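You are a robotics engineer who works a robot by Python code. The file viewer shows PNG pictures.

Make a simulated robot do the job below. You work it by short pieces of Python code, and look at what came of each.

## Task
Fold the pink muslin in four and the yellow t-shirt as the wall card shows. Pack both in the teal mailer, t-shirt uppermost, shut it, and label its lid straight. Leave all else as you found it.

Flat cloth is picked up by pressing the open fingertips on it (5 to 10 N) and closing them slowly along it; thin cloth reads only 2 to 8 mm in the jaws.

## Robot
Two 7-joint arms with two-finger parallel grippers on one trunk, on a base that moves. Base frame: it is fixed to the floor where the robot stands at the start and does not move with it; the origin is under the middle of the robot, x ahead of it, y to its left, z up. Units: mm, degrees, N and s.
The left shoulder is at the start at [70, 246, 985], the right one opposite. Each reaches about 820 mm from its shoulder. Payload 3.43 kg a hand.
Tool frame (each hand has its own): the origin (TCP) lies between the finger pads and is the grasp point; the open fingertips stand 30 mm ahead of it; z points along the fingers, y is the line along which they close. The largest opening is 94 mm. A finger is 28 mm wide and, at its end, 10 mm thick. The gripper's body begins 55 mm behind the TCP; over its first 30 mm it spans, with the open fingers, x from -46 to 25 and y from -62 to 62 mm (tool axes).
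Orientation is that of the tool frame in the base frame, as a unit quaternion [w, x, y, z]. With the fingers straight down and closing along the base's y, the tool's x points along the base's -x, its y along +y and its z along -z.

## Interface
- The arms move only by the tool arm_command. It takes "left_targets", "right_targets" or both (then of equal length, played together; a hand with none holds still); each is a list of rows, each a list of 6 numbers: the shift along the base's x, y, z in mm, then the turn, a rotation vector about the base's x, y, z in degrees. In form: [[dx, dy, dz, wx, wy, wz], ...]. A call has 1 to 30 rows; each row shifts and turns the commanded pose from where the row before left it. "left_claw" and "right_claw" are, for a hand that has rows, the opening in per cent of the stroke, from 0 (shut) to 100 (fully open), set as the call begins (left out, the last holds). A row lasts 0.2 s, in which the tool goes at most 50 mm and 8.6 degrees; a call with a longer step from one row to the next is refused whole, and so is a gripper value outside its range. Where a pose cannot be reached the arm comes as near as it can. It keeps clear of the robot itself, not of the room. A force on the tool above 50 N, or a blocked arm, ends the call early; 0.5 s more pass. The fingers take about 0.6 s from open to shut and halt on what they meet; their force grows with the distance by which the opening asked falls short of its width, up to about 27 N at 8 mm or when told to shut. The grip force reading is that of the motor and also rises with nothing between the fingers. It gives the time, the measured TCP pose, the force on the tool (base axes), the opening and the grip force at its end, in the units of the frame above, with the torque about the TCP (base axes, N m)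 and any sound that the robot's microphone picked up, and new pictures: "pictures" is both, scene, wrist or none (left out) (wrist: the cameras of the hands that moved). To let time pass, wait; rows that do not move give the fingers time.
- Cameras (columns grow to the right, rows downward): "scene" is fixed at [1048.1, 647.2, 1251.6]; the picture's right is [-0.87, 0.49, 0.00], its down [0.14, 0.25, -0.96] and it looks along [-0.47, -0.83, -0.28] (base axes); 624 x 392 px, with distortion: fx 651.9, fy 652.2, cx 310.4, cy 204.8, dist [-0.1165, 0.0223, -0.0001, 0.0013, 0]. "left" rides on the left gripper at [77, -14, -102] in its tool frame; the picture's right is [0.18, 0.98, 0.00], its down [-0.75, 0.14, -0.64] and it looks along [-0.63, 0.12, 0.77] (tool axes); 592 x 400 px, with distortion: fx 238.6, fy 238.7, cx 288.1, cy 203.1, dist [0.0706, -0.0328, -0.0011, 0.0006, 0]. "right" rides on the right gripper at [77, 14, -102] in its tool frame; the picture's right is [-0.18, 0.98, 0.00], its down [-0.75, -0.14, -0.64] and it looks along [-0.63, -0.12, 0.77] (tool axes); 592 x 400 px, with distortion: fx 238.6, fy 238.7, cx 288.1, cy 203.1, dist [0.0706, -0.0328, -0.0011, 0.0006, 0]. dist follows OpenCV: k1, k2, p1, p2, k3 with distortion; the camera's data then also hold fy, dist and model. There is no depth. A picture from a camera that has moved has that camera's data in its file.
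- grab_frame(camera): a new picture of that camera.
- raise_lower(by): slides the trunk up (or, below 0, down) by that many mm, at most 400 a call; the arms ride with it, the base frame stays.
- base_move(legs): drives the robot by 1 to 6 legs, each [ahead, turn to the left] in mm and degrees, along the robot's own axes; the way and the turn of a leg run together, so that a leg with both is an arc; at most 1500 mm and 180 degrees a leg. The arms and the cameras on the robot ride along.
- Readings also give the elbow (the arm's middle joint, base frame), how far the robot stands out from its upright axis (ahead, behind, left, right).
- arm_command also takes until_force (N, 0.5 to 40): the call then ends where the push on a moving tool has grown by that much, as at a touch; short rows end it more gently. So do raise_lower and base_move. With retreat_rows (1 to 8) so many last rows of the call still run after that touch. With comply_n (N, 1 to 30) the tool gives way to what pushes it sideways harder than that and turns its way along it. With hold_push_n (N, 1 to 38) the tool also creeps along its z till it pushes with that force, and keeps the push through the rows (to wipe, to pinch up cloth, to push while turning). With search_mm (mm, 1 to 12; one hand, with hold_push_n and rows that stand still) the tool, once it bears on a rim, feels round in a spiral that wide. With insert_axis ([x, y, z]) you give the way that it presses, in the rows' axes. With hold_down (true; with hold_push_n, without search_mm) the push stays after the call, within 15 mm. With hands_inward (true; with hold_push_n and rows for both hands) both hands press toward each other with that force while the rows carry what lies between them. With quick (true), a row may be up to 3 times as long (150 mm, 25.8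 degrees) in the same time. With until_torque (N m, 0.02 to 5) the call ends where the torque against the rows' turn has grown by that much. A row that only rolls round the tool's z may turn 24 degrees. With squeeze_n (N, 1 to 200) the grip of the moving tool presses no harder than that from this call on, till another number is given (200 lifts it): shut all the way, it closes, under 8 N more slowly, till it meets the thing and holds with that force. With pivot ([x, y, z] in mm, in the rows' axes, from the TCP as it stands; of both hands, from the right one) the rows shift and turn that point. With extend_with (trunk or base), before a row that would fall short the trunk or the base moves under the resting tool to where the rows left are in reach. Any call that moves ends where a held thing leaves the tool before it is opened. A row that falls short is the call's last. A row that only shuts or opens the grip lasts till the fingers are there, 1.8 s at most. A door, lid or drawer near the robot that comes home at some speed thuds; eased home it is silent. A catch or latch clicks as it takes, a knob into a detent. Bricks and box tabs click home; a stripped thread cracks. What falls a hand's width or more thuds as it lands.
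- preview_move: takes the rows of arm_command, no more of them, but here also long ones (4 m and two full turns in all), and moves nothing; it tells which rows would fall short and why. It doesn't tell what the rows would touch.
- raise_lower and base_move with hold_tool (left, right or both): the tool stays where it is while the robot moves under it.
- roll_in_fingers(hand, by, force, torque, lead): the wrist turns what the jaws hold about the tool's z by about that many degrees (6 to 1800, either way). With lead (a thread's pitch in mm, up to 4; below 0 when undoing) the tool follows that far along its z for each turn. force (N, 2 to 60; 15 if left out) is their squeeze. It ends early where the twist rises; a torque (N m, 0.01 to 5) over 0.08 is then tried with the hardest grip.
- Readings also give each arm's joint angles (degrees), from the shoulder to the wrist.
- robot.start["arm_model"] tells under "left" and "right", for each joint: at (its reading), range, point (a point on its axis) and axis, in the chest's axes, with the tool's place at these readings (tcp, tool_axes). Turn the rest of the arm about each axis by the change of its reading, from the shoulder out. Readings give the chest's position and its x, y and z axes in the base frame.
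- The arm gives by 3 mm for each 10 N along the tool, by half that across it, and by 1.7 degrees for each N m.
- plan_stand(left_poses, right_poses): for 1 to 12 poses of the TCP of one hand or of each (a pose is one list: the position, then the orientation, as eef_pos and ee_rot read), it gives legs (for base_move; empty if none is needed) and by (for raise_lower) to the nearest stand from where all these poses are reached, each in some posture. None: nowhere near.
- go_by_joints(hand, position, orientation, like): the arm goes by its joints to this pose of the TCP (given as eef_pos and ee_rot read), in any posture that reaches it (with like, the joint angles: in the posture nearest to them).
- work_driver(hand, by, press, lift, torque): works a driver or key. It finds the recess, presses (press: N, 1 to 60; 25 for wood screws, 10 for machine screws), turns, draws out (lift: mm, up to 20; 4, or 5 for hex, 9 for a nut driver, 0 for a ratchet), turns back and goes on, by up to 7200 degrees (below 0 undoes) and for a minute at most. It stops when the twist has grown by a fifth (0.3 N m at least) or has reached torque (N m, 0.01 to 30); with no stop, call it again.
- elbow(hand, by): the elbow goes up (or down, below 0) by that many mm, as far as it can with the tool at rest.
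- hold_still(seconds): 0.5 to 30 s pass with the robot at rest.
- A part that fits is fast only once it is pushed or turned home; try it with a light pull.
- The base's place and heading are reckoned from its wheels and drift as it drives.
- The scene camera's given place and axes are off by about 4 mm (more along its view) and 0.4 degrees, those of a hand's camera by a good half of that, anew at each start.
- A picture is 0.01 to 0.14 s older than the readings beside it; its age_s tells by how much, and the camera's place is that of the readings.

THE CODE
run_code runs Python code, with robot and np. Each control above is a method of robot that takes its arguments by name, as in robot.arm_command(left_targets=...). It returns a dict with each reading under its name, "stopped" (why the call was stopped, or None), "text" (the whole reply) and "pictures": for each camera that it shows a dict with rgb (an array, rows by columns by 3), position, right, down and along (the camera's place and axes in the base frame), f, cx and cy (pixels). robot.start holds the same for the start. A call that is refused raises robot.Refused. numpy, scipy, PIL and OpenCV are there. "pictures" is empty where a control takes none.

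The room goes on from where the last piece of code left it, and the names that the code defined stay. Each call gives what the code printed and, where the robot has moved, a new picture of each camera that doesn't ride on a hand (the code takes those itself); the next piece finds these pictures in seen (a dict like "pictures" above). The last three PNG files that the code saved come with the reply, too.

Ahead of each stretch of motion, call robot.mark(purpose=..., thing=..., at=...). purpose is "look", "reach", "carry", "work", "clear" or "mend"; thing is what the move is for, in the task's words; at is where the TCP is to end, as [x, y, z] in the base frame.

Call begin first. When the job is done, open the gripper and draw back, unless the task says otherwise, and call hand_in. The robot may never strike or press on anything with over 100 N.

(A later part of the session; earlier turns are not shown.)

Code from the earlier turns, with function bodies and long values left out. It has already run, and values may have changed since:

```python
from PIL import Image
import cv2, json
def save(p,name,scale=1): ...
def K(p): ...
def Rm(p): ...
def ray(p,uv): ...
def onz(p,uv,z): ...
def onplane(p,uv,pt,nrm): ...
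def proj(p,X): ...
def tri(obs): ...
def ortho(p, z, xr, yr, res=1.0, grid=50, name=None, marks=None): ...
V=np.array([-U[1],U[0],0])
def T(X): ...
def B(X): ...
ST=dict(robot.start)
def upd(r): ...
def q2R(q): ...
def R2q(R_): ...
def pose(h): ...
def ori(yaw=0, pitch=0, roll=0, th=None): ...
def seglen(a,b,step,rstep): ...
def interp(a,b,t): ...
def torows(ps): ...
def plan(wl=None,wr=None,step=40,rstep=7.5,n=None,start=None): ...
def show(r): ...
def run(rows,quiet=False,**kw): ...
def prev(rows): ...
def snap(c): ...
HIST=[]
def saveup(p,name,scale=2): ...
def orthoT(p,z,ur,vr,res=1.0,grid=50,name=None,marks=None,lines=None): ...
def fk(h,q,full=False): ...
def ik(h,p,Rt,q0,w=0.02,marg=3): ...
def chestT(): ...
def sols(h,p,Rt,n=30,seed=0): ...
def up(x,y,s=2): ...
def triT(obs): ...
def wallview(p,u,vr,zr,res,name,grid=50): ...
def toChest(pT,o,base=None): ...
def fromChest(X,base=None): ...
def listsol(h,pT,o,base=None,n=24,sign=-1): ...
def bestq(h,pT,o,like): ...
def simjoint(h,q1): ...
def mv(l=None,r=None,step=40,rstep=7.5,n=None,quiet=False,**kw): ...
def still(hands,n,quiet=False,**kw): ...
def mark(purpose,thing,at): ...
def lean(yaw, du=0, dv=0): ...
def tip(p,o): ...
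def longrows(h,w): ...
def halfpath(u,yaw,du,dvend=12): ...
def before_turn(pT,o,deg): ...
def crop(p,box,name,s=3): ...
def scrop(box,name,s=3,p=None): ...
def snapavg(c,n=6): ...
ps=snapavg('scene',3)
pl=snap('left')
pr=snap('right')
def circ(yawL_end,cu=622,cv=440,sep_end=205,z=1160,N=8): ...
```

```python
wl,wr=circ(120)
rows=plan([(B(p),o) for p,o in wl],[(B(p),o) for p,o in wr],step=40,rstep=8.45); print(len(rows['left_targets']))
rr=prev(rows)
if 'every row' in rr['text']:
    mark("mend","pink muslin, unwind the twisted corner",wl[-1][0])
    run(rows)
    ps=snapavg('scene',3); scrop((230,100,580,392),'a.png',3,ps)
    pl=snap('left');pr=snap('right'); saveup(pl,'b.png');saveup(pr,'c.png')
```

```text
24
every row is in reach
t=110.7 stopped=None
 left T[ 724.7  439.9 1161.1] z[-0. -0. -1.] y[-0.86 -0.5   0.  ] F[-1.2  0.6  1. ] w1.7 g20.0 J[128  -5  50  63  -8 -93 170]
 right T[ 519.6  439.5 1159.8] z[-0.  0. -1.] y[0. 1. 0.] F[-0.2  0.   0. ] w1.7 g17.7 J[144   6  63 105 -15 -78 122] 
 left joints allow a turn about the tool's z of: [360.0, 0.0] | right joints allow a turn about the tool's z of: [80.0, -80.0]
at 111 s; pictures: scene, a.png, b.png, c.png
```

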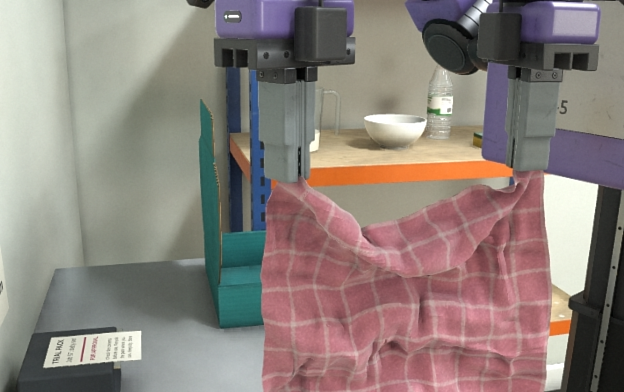

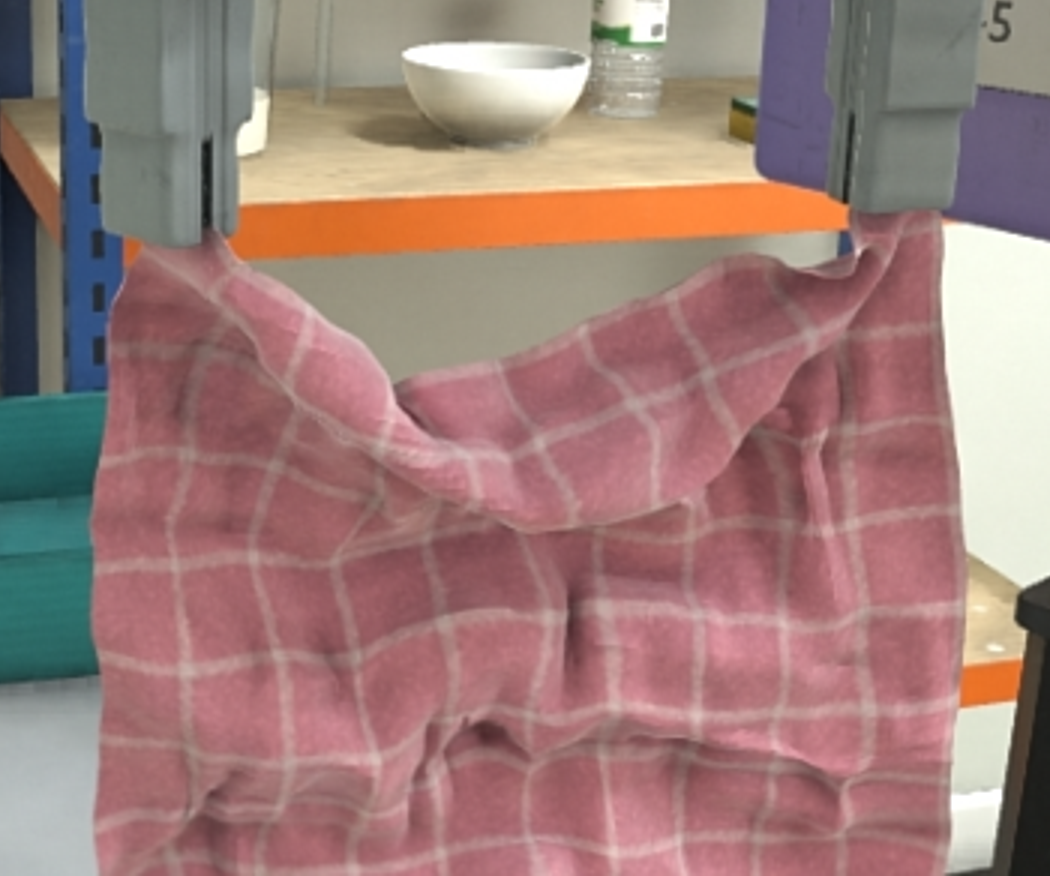

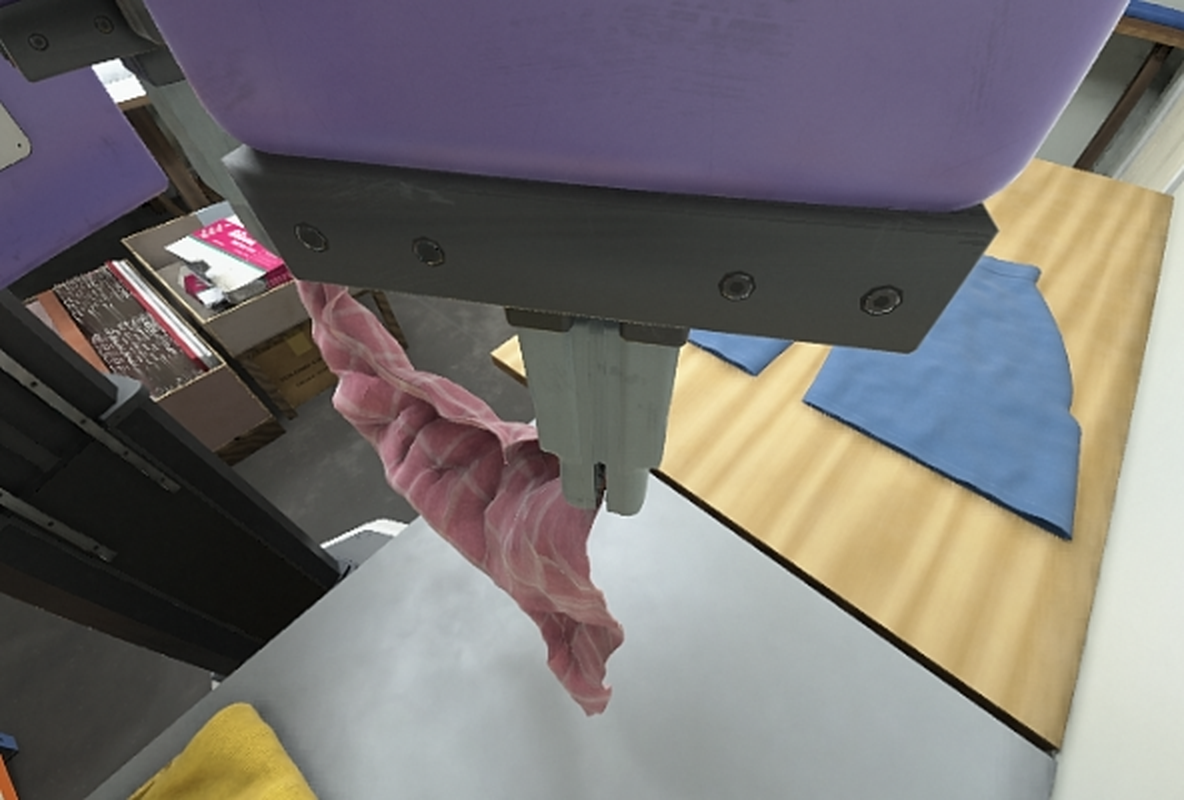

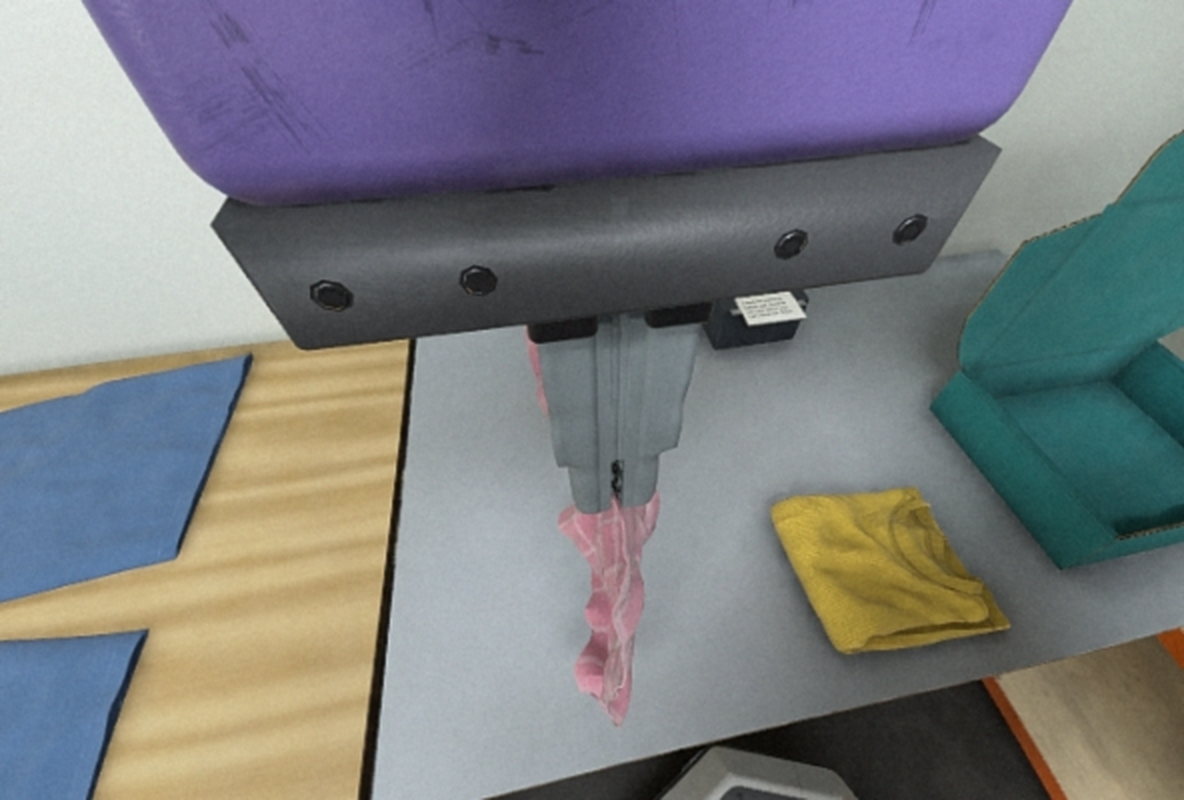

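```python
def sideview(p,v,ur,zr,res,name,grid=50):
    us=np.arange(ur[1],ur[0],-res); zs=np.arange(zr[1],zr[0],-res); Uu,Zz=np.meshgrid(us,zs)
    uv=proj(p,B(np.c_[Uu.ravel(),np.full(Uu.size,v),Zz.ravel()])).astype(np.float32)
    im=np.ascontiguousarray(cv2.remap(np.asarray(p['rgb']).astype(np.uint8),uv[:,0].reshape(Uu.shape),uv[:,1].reshape(Uu.shape),cv2.INTER_CUBIC))
    if grid:
        ov=im.copy()
        for z in np.arange(np.ceil(zr[0]/grid)*grid,zr[1],grid):
            r=int((zr[1]-z)/res); cv2.line(ov,(0,r),(im.shape[1],r),(0,0,255),1)
        for u in np.arange(np.ceil(ur[0]/grid)*grid,ur[1],grid):
            c=int((ur[1]-u)/res); cv2.line(ov,(c,0),(c,im.shape[0]),(0,0,255),1)
        im=cv2.addWeighted(ov,0.35,im,0.65,0)
        for z in np.arange(np.ceil(zr[0]/grid)*grid,zr[1],grid): cv2.putText(im,str(int(z)),(2,int((zr[1]-z)/res)-2),0,0.4,(255,0,0),1)
        for u in np.arange(np.ceil(ur[0]/grid)*grid,ur[1],grid): cv2.putText(im,str(int(u)),(int((ur[1]-u)/res)+2,12),0,0.4,(255,0,0),1)
    if name: Image.fromarray(im).save(name)
    return im
sideview(ps,440,(450,800),(880,1180),0.35,'o1.png',25)
print(T(onplane(pl,up(590,714),B([0,440,0]),V)))
orthoT(pr,795,(450,750),(0,330),0.4,25,'o2.png');
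```

```text
[692.  440.  422.2]
at 111 s; pictures: o1.png, o2.png
```

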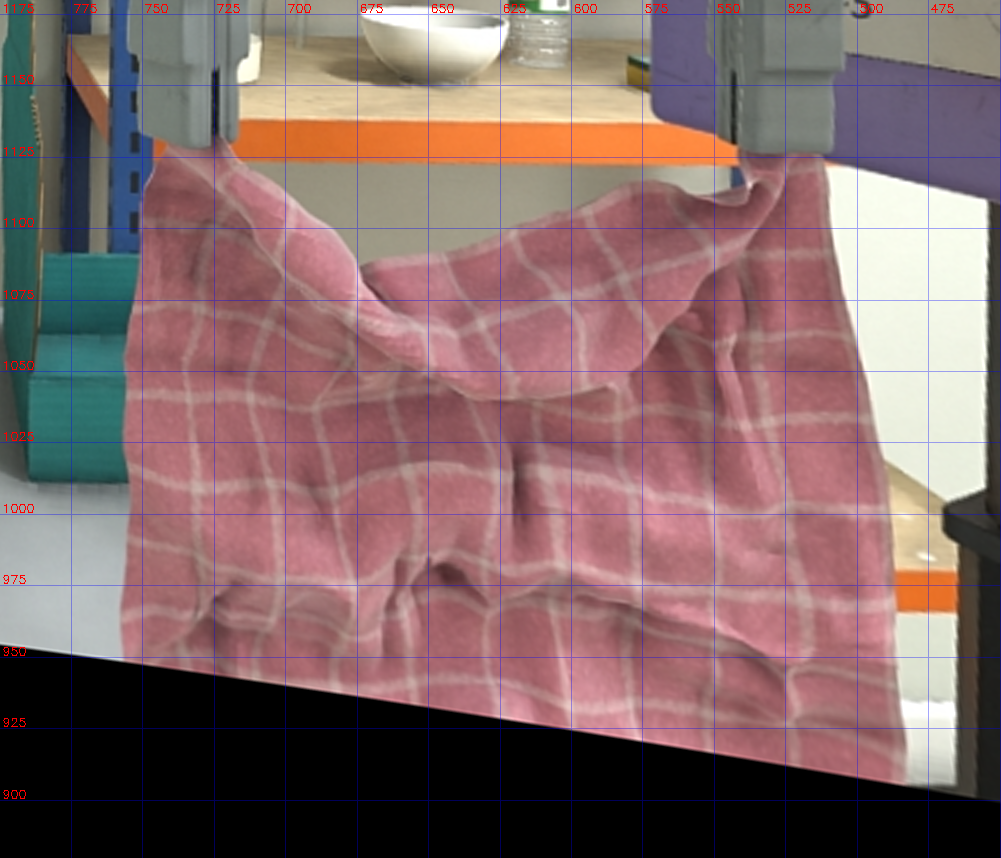

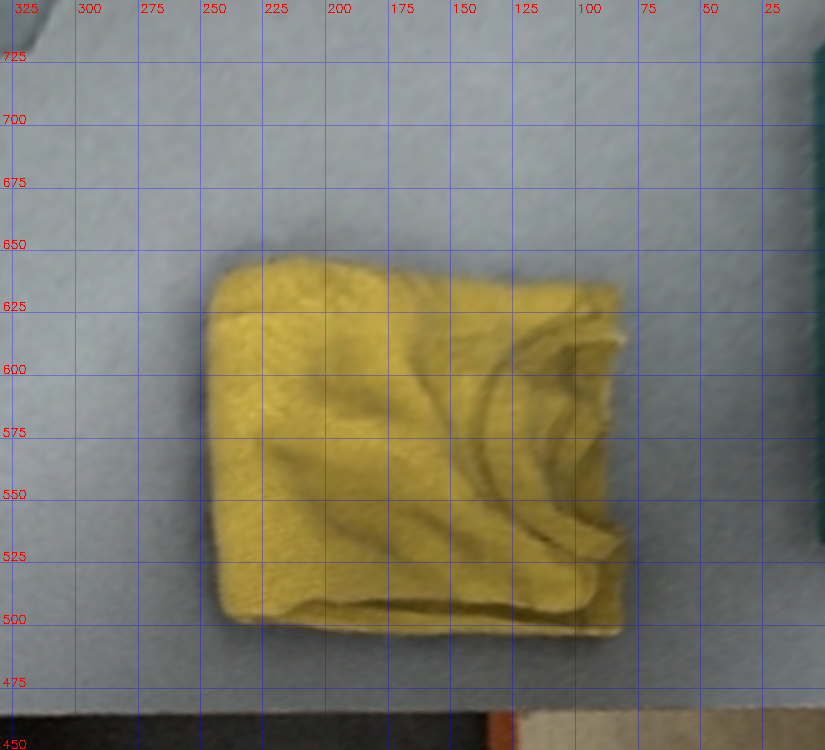

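```python
mark("work","pink muslin, spread and lay it",[768,605,1110])
r=upd(robot.base_move(legs=[[65,0]])); show(r); print(T(r['chest position']))
wl=[([766,605,1110],ori(125))]; wr=[([514,605,1110],ori(10))]
lay=[(590,1065),(530,1000),(450,935),(390,895),(345,880),(410,890),(480,855),(525,825)]
wl2=wl+[([766,v,z],ori(105 if 335<v<470 else 115)) for v,z in lay]; wr2=wr+[([514,v,z],ori(15)) for v,z in lay]
prev(dict(left_targets=longrows('left',wl2),right_targets=longrows('right',wr2)));
```

```text
t=113.2 stopped=None
 left T[ 778.4  466.8 1162.6] z[ 0.  0. -1.] y[-0.86 -0.5  -0.  ] F[-0.2  0.2  0.4] w1.7 g19.8 J[128  -5  50  64  -8 -93 170]
 right T[ 573.3  466.5 1161.4] z[ 0.  0. -1.] y[-0.  1.  0.] F[-0.5 -0.3  0.2] w1.7 g17.7 J[144   5  63 105 -15 -78 122] 
[ 274.   266.3 1234.8]
right hand would fall short: row 1 (row 1: the arm would meet the robot's body; short by 20.0 mm and 1.0 degrees; another posture of the arm reaches the last pose; with extend_with the robot looks for a place from which the rows are in reach)
at 113 s; pictures: scene
```

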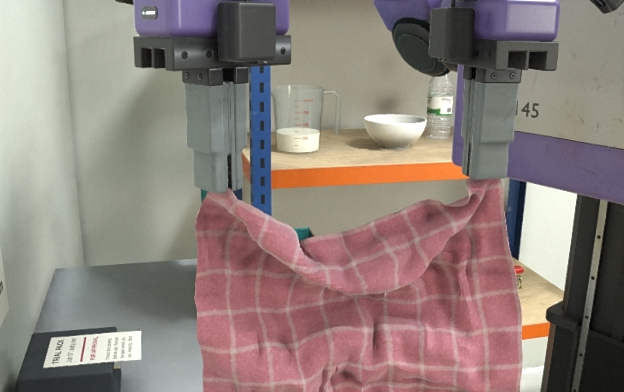

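```python
mv([([776,520,1135],ori(120))],[([524,520,1135],ori(5))],step=25)
ps=snapavg('scene',2); sideview(ps,520,(450,850),(880,1180),0.35,'o1.png',25);
pl=snap('left');pr=snap('right'); saveup(pl,'b.png');saveup(pr,'c.png')
```

```text
t=116.6 stopped=None
 left T[ 778.7  521.5 1132.8] z[-0. -0. -1.] y[-0.86 -0.5   0.  ] F[-0.1  0.7  1. ] w1.7 g20.1 J[131  -4  38  68  -2 -84 158]
 right T[ 526.4  522.  1133.9] z[ 0.  0. -1.] y[-0.08  1.    0.  ] F[-0.3  0.5 -0.3] w1.7 g17.9 J[140  -7  66  96 -16 -76 122] 
 left joints allow a turn about the tool's z of: [360.0, -20.0] | right joints allow a turn about the tool's z of: [70.0, -360.0]
at 117 s; pictures: scene, o1.png, b.png, c.png
```

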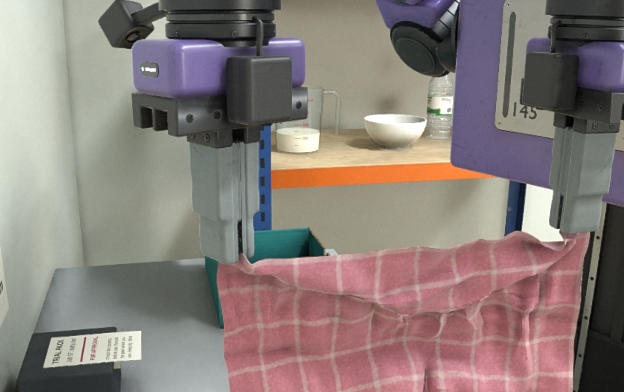

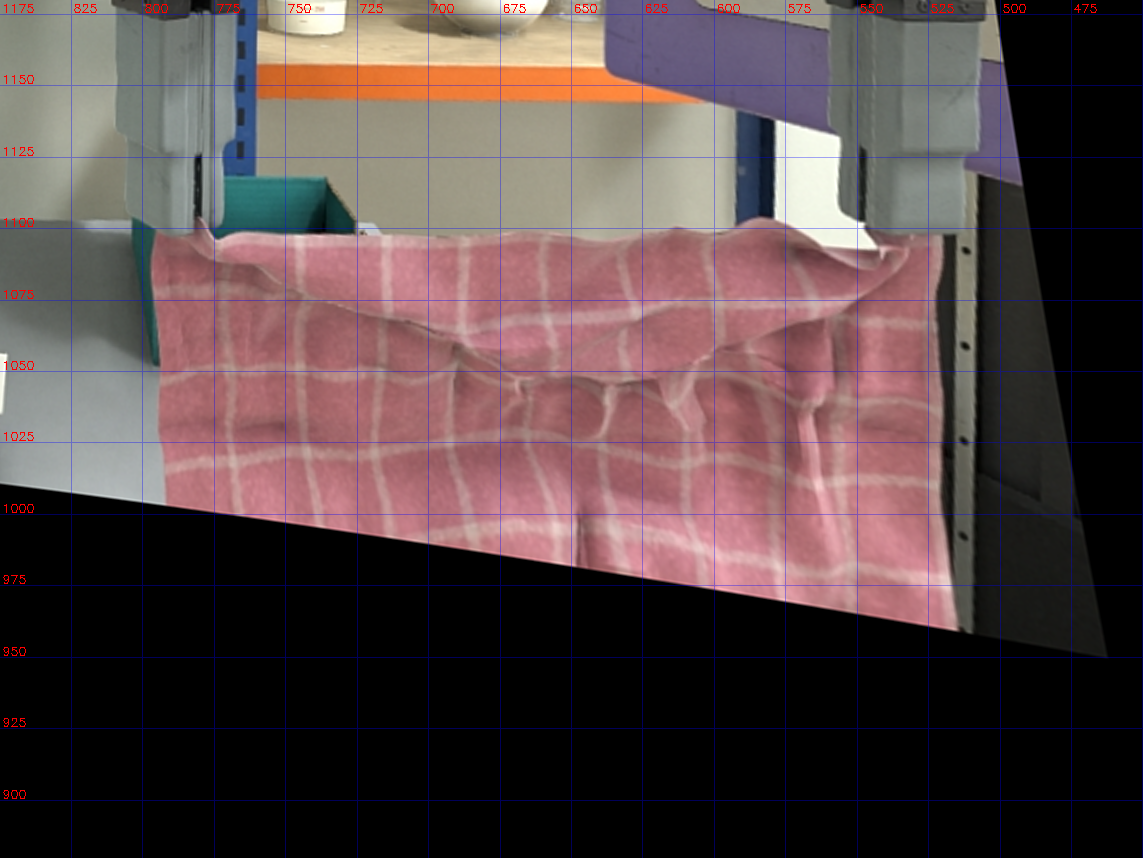

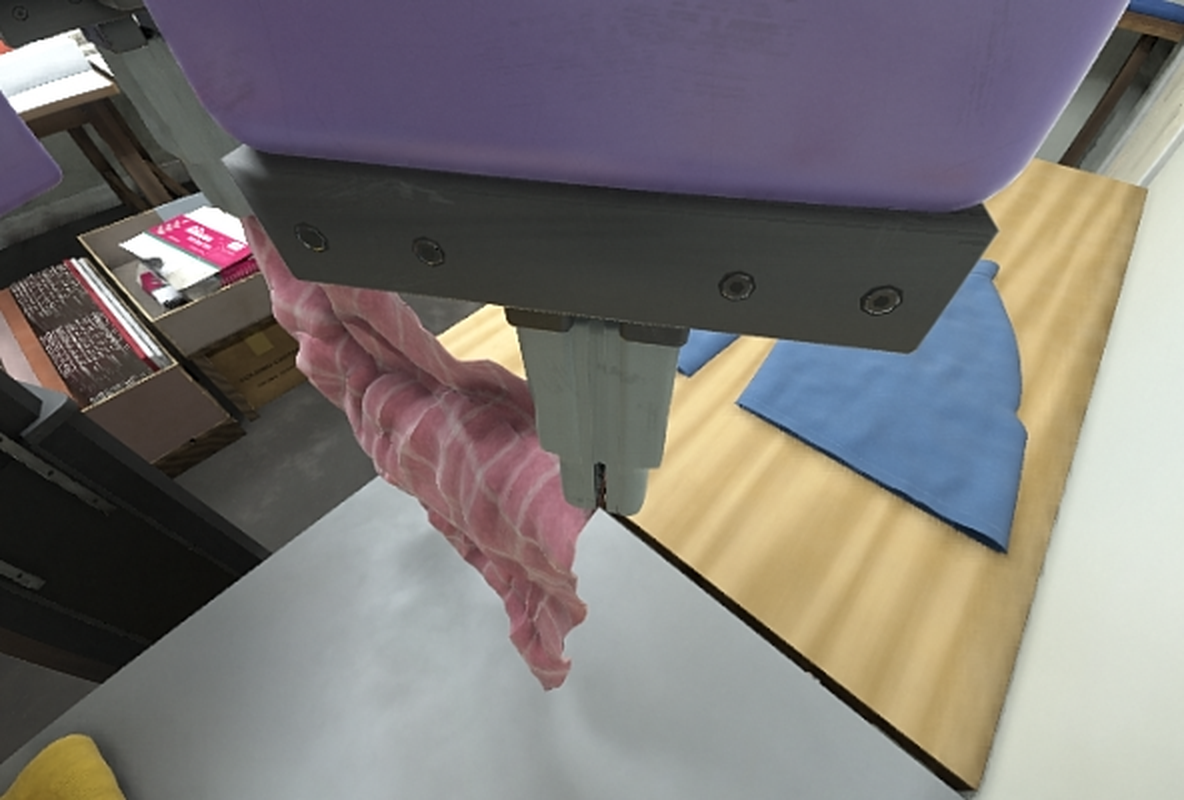

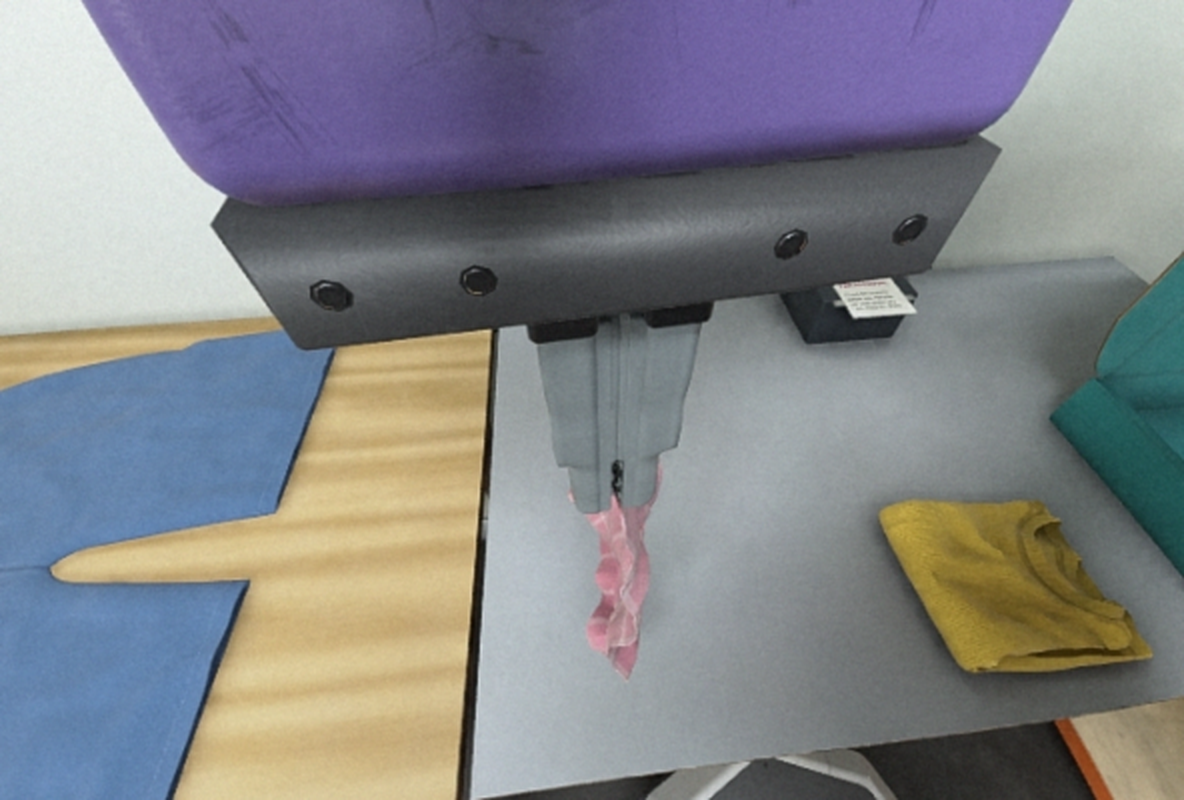

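```python
lay=[(565,1100,120),(570,1075,120),(545,1048,118),(485,995,112),(420,940,106),(360,895,100),(305,878,96)]
wl=[([775,v,z],ori(y)) for v,z,y in lay]; wr=[([521,v,z],ori(8)) for v,z,y in lay]
rows=plan([(B(p),o) for p,o in wl],[(B(p),o) for p,o in wr],step=24)
rr=prev(rows)
if 'every row' in rr['text']:
    run(rows)
    pl=snap('left');pr=snap('right'); saveup(pl,'b.png');saveup(pr,'c.png')
    a=orthoT(pl,783,(450,850),(280,640),0.55,25);b=orthoT(pr,783,(450,850),(280,640),0.55,25)
    Image.fromarray(np.hstack([a,b])).save('o1.png')
```

```text
left hand would fall short: row 18 (row 18: the arm would meet the robot's body; short by 16.0 mm and 1.0 degrees; no clear posture reaches the last pose from here; it does with the base 200.0 mm ahead and 0.0 to the left; it does with the tool turned by [-5.0, -30.0, 0.0] degrees about the base axes; with extend_with the robot looks for a place from which the rows are in reach)
at 118 s; pictures: scene
```

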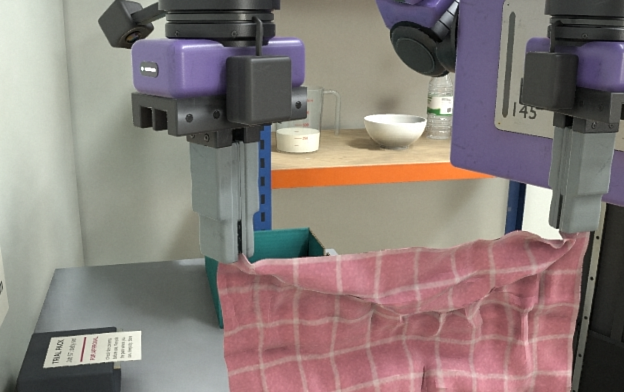

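```python
lay=[(565,1070,120,0),(570,1045,120,0),(545,1018,118,0),(485,965,112,2),(420,910,106,5),(360,865,100,8),(312,848,96,11)]
wl=[tip((775,v,z),lean(y,k,-k)) for v,z,y,k in lay]; wr=[tip((521,v,z),ori(8)) for v,z,y,k in lay]
rows=plan([(B(p),o) for p,o in wl],[(B(p),o) for p,o in wr],step=24)
rr=prev(rows)
if 'every row' in rr['text']:
    run(rows)
    pl=snap('left');pr=snap('right'); saveup(pl,'b.png');saveup(pr,'c.png')
    a=orthoT(pl,783,(450,850),(280,640),0.55,25);b=orthoT(pr,783,(450,850),(280,640),0.55,25)
    Image.fromarray(np.hstack([a,b])).save('o1.png')
```

```text
every row is in reach
t=122.0 stopped=None
 left T[769.4 317.7 877.2] z[ 0.19 -0.19 -0.96] y[-0.98 -0.12 -0.17] F[-1.2 -0.1  0.5] w1.7 g20.3 J[102 -22  40  67 -38 -39 147]
 right T[521.4 312.  878.2] z[-0.01 -0.   -1.  ] y[-0.14  0.99 -0.  ] F[-0.3  0.2 -0.2] w1.7 g18.1 J[124  -8  36 134 -97 -30 160] 
 left joints allow a turn about the tool's z of: [330.0, 0.0] | right joints allow a turn about the tool's z of: [10.0, -70.0]
at 122 s; pictures: scene, b.png, c.png, o1.png
```

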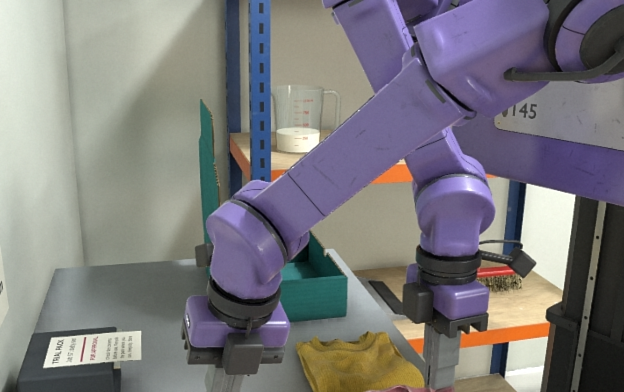

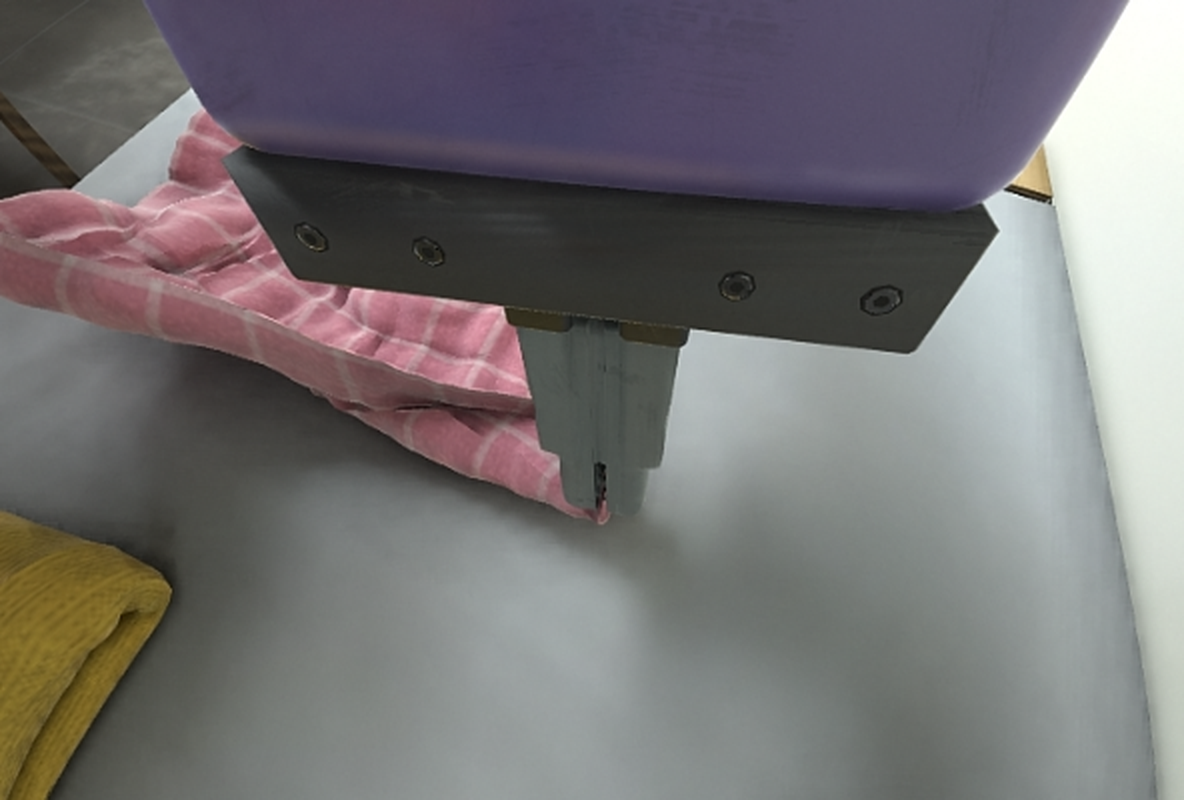

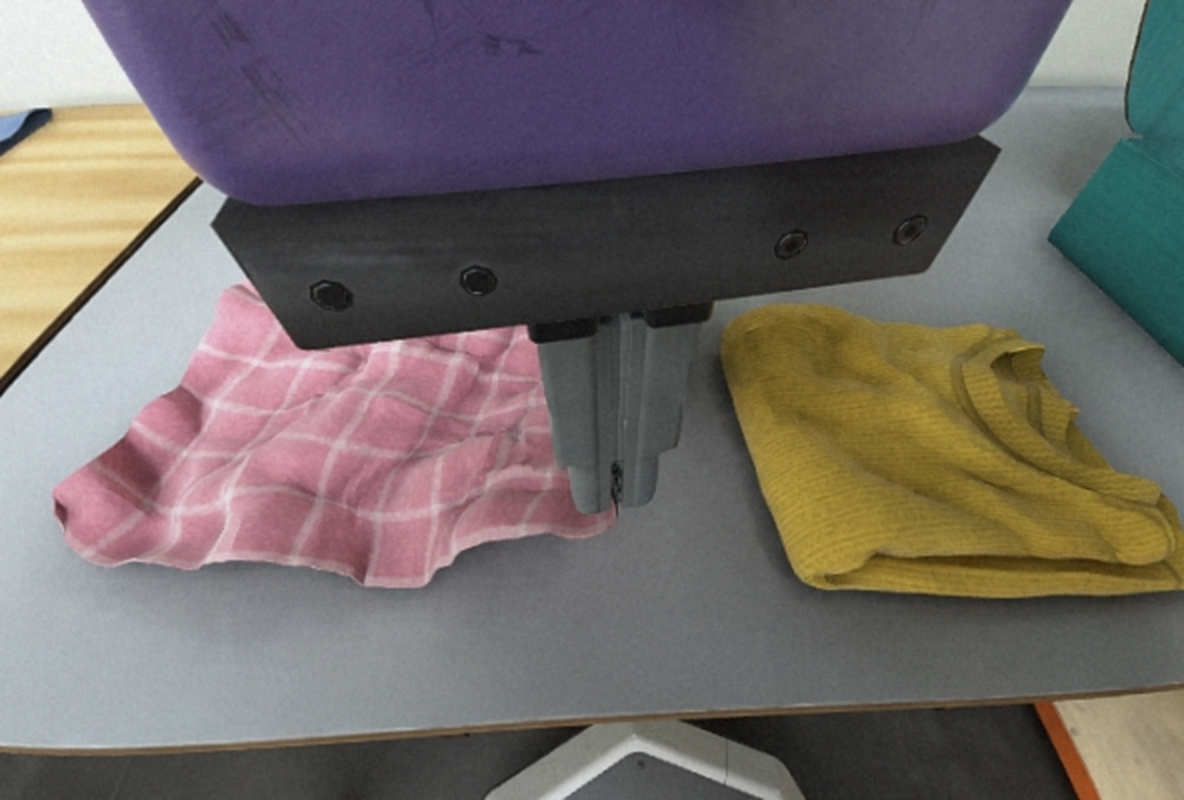

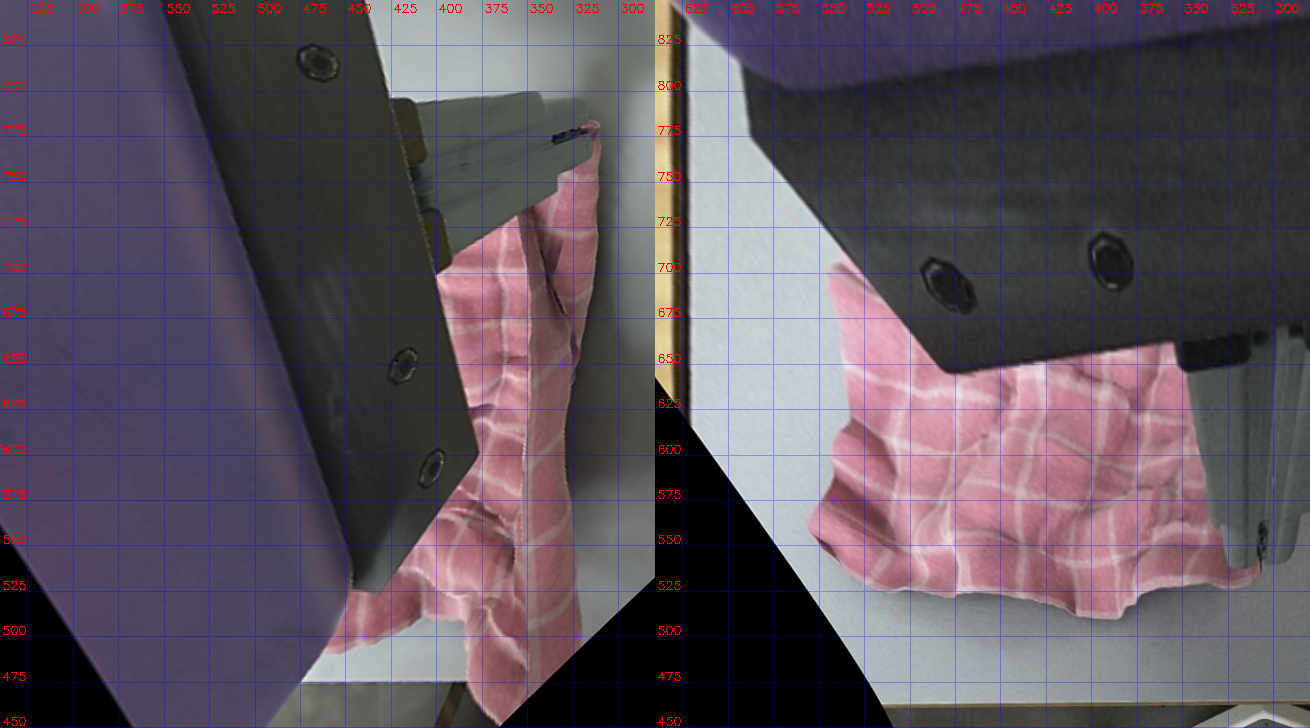

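```python
lay=[(345,868,100,9,10),(405,876,106,6,14),(462,852,114,3,18),(505,820,122,0,22),(527,801,126,0,25)]
wl=[tip((775,v,z),lean(y,k,-k)) for v,z,y,k,yr in lay]; wr=[tip((523,v,z),ori(yr)) for v,z,y,k,yr in lay]
rows=plan([(B(p),o) for p,o in wl],[(B(p),o) for p,o in wr],step=22)
rr=prev(rows)
if 'every row' in rr['text']:
    mark("work","pink muslin, first fold",wl[-1][0])
    run(rows)
    pl=snap('left');pr=snap('right'); saveup(pl,'b.png');saveup(pr,'c.png')
    a=orthoT(pl,788,(470,850),(340,620),0.45,25);b=orthoT(pr,788,(470,850),(340,620),0.45,25)
    Image.fromarray(np.hstack([a,b])).save('o1.png')
```

```text
every row is in reach
t=125.3 stopped=None
 left T[775.4 527.1 830.9] z[ 0.  0. -1.] y[-0.81 -0.59 -0.  ] F[-1.  -0.5  1.7] w1.7 g19.9 J[ 94 -10  30  55 -26 -56 158]
 right T[523.3 527.5 830.7] z[ 0.  0. -1.] y[-0.42  0.91 -0.  ] F[-0.4 -0.2  0.2] w1.7 g18.1 J[ 90 -16  53  84 -68 -63 116] 
 left joints allow a turn about the tool's z of: [350.0, -30.0] | right joints allow a turn about the tool's z of: [60.0, -290.0]
at 125 s; pictures: scene, b.png, c.png, o1.png
```

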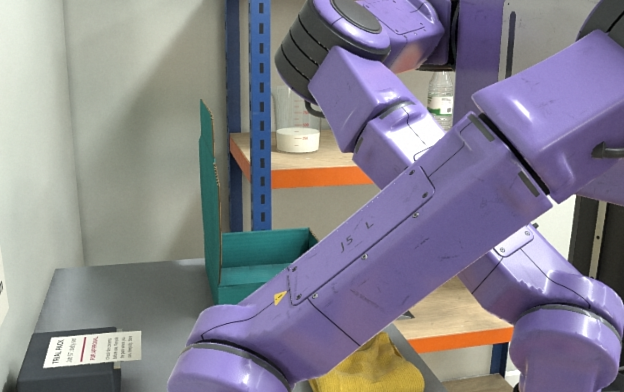

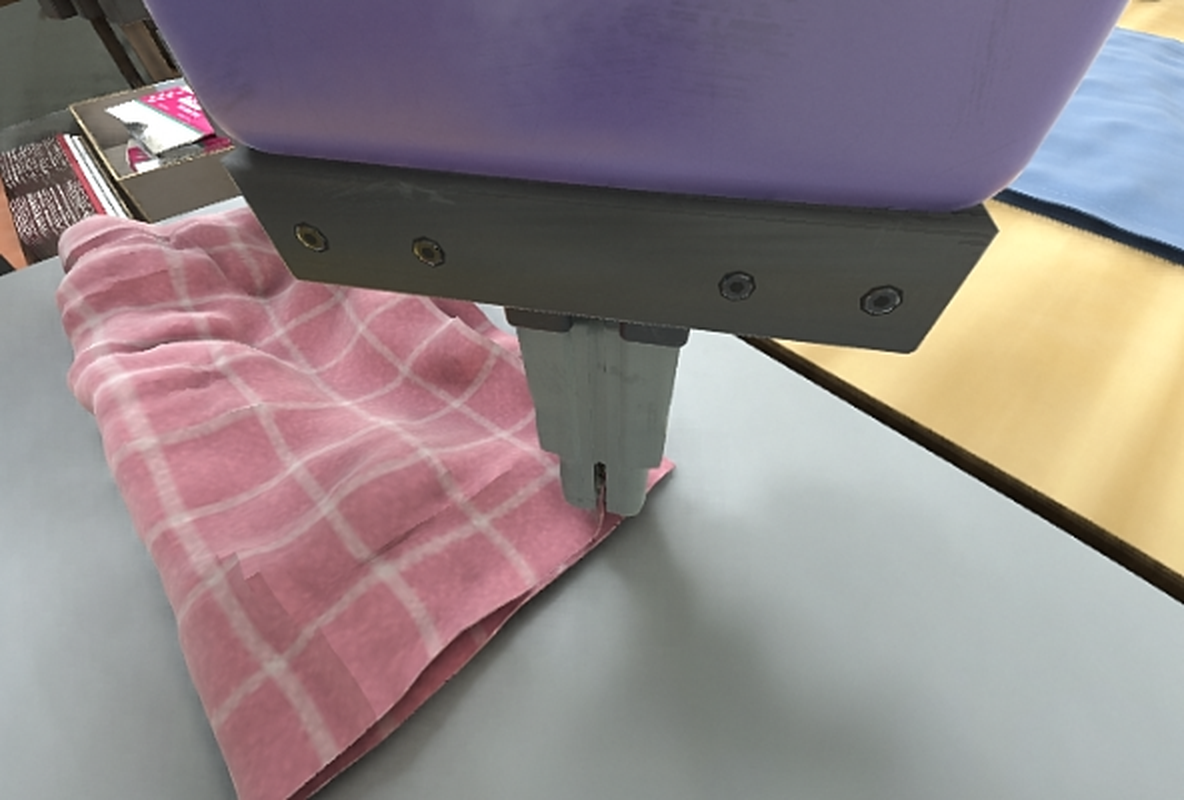

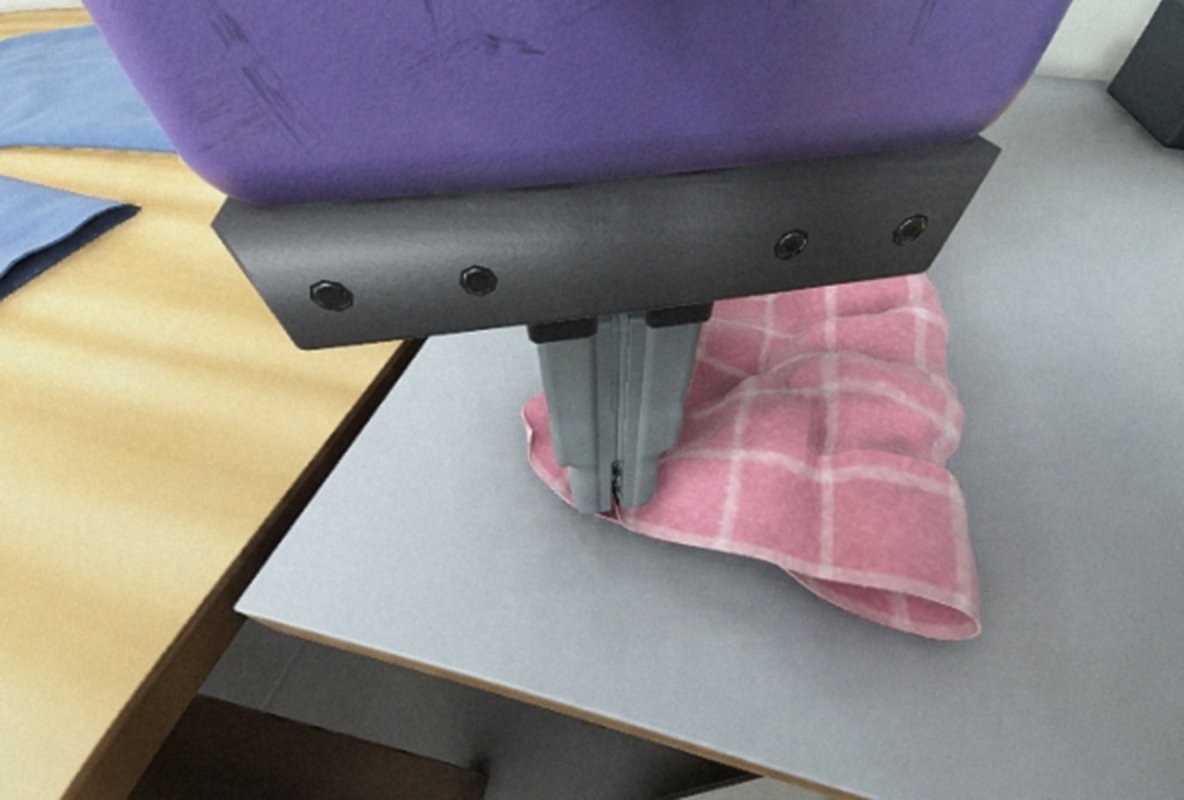

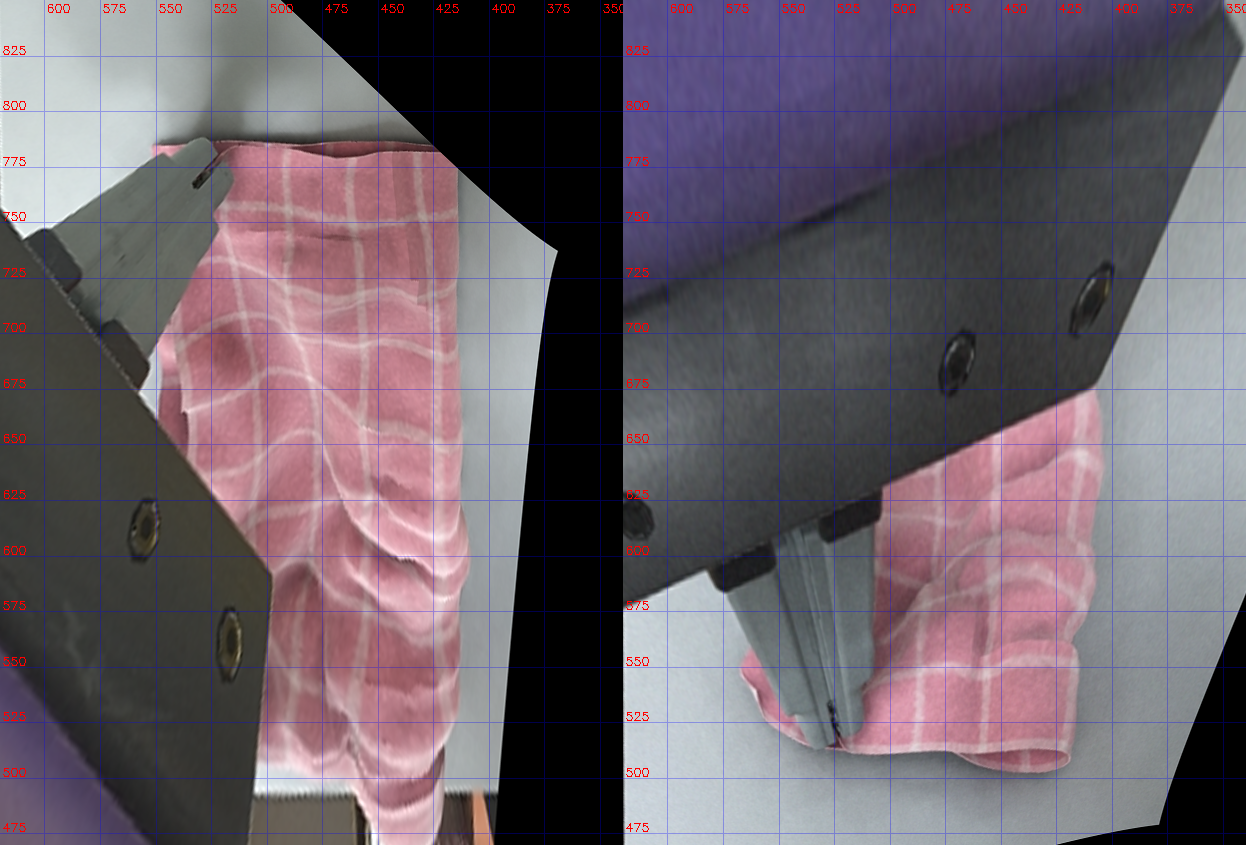

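```python
mark("clear","pink muslin",[785,575,830])
mv([tip((779,534,797),ori(126))],[tip((521,533,798),ori(25))],n=3,left_claw=18,right_claw=18,squeeze_n=200,quiet=True)
mv([tip((782,545,790),ori(126)),tip((792,578,789),ori(126))],[tip((519,544,794),ori(25)),tip((512,578,793),ori(25))],step=11)
pl=snap('left');pr=snap('right'); saveup(pl,'b.png');saveup(pr,'c.png')
a=orthoT(pl,786,(470,850),(340,620),0.45,25);b=orthoT(pr,788,(470,850),(340,620),0.45,25)
Image.fromarray(np.hstack([a,b])).save('o1.png')
```

```text
t=128.5 stopped=None
 left T[791.4 578.4 819.5] z[ 0. -0. -1.] y[-0.81 -0.59  0.  ] F[-0.8 -0.4  0.8] w16.7 g0.1 J[ 87  -7  31  42 -24 -61 150]
 right T[512.4 578.1 822.7] z[ 0.  0. -1.] y[-0.42  0.91 -0.  ] F[-0.3 -0.1  0.2] w16.7 g0.0 J[ 76 -20  62  67 -72 -76 113] 
 left joints allow a turn about the tool's z of: [330.0, -30.0] | right joints allow a turn about the tool's z of: [60.0, -280.0]
at 128 s; pictures: scene, b.png, c.png, o1.png
```

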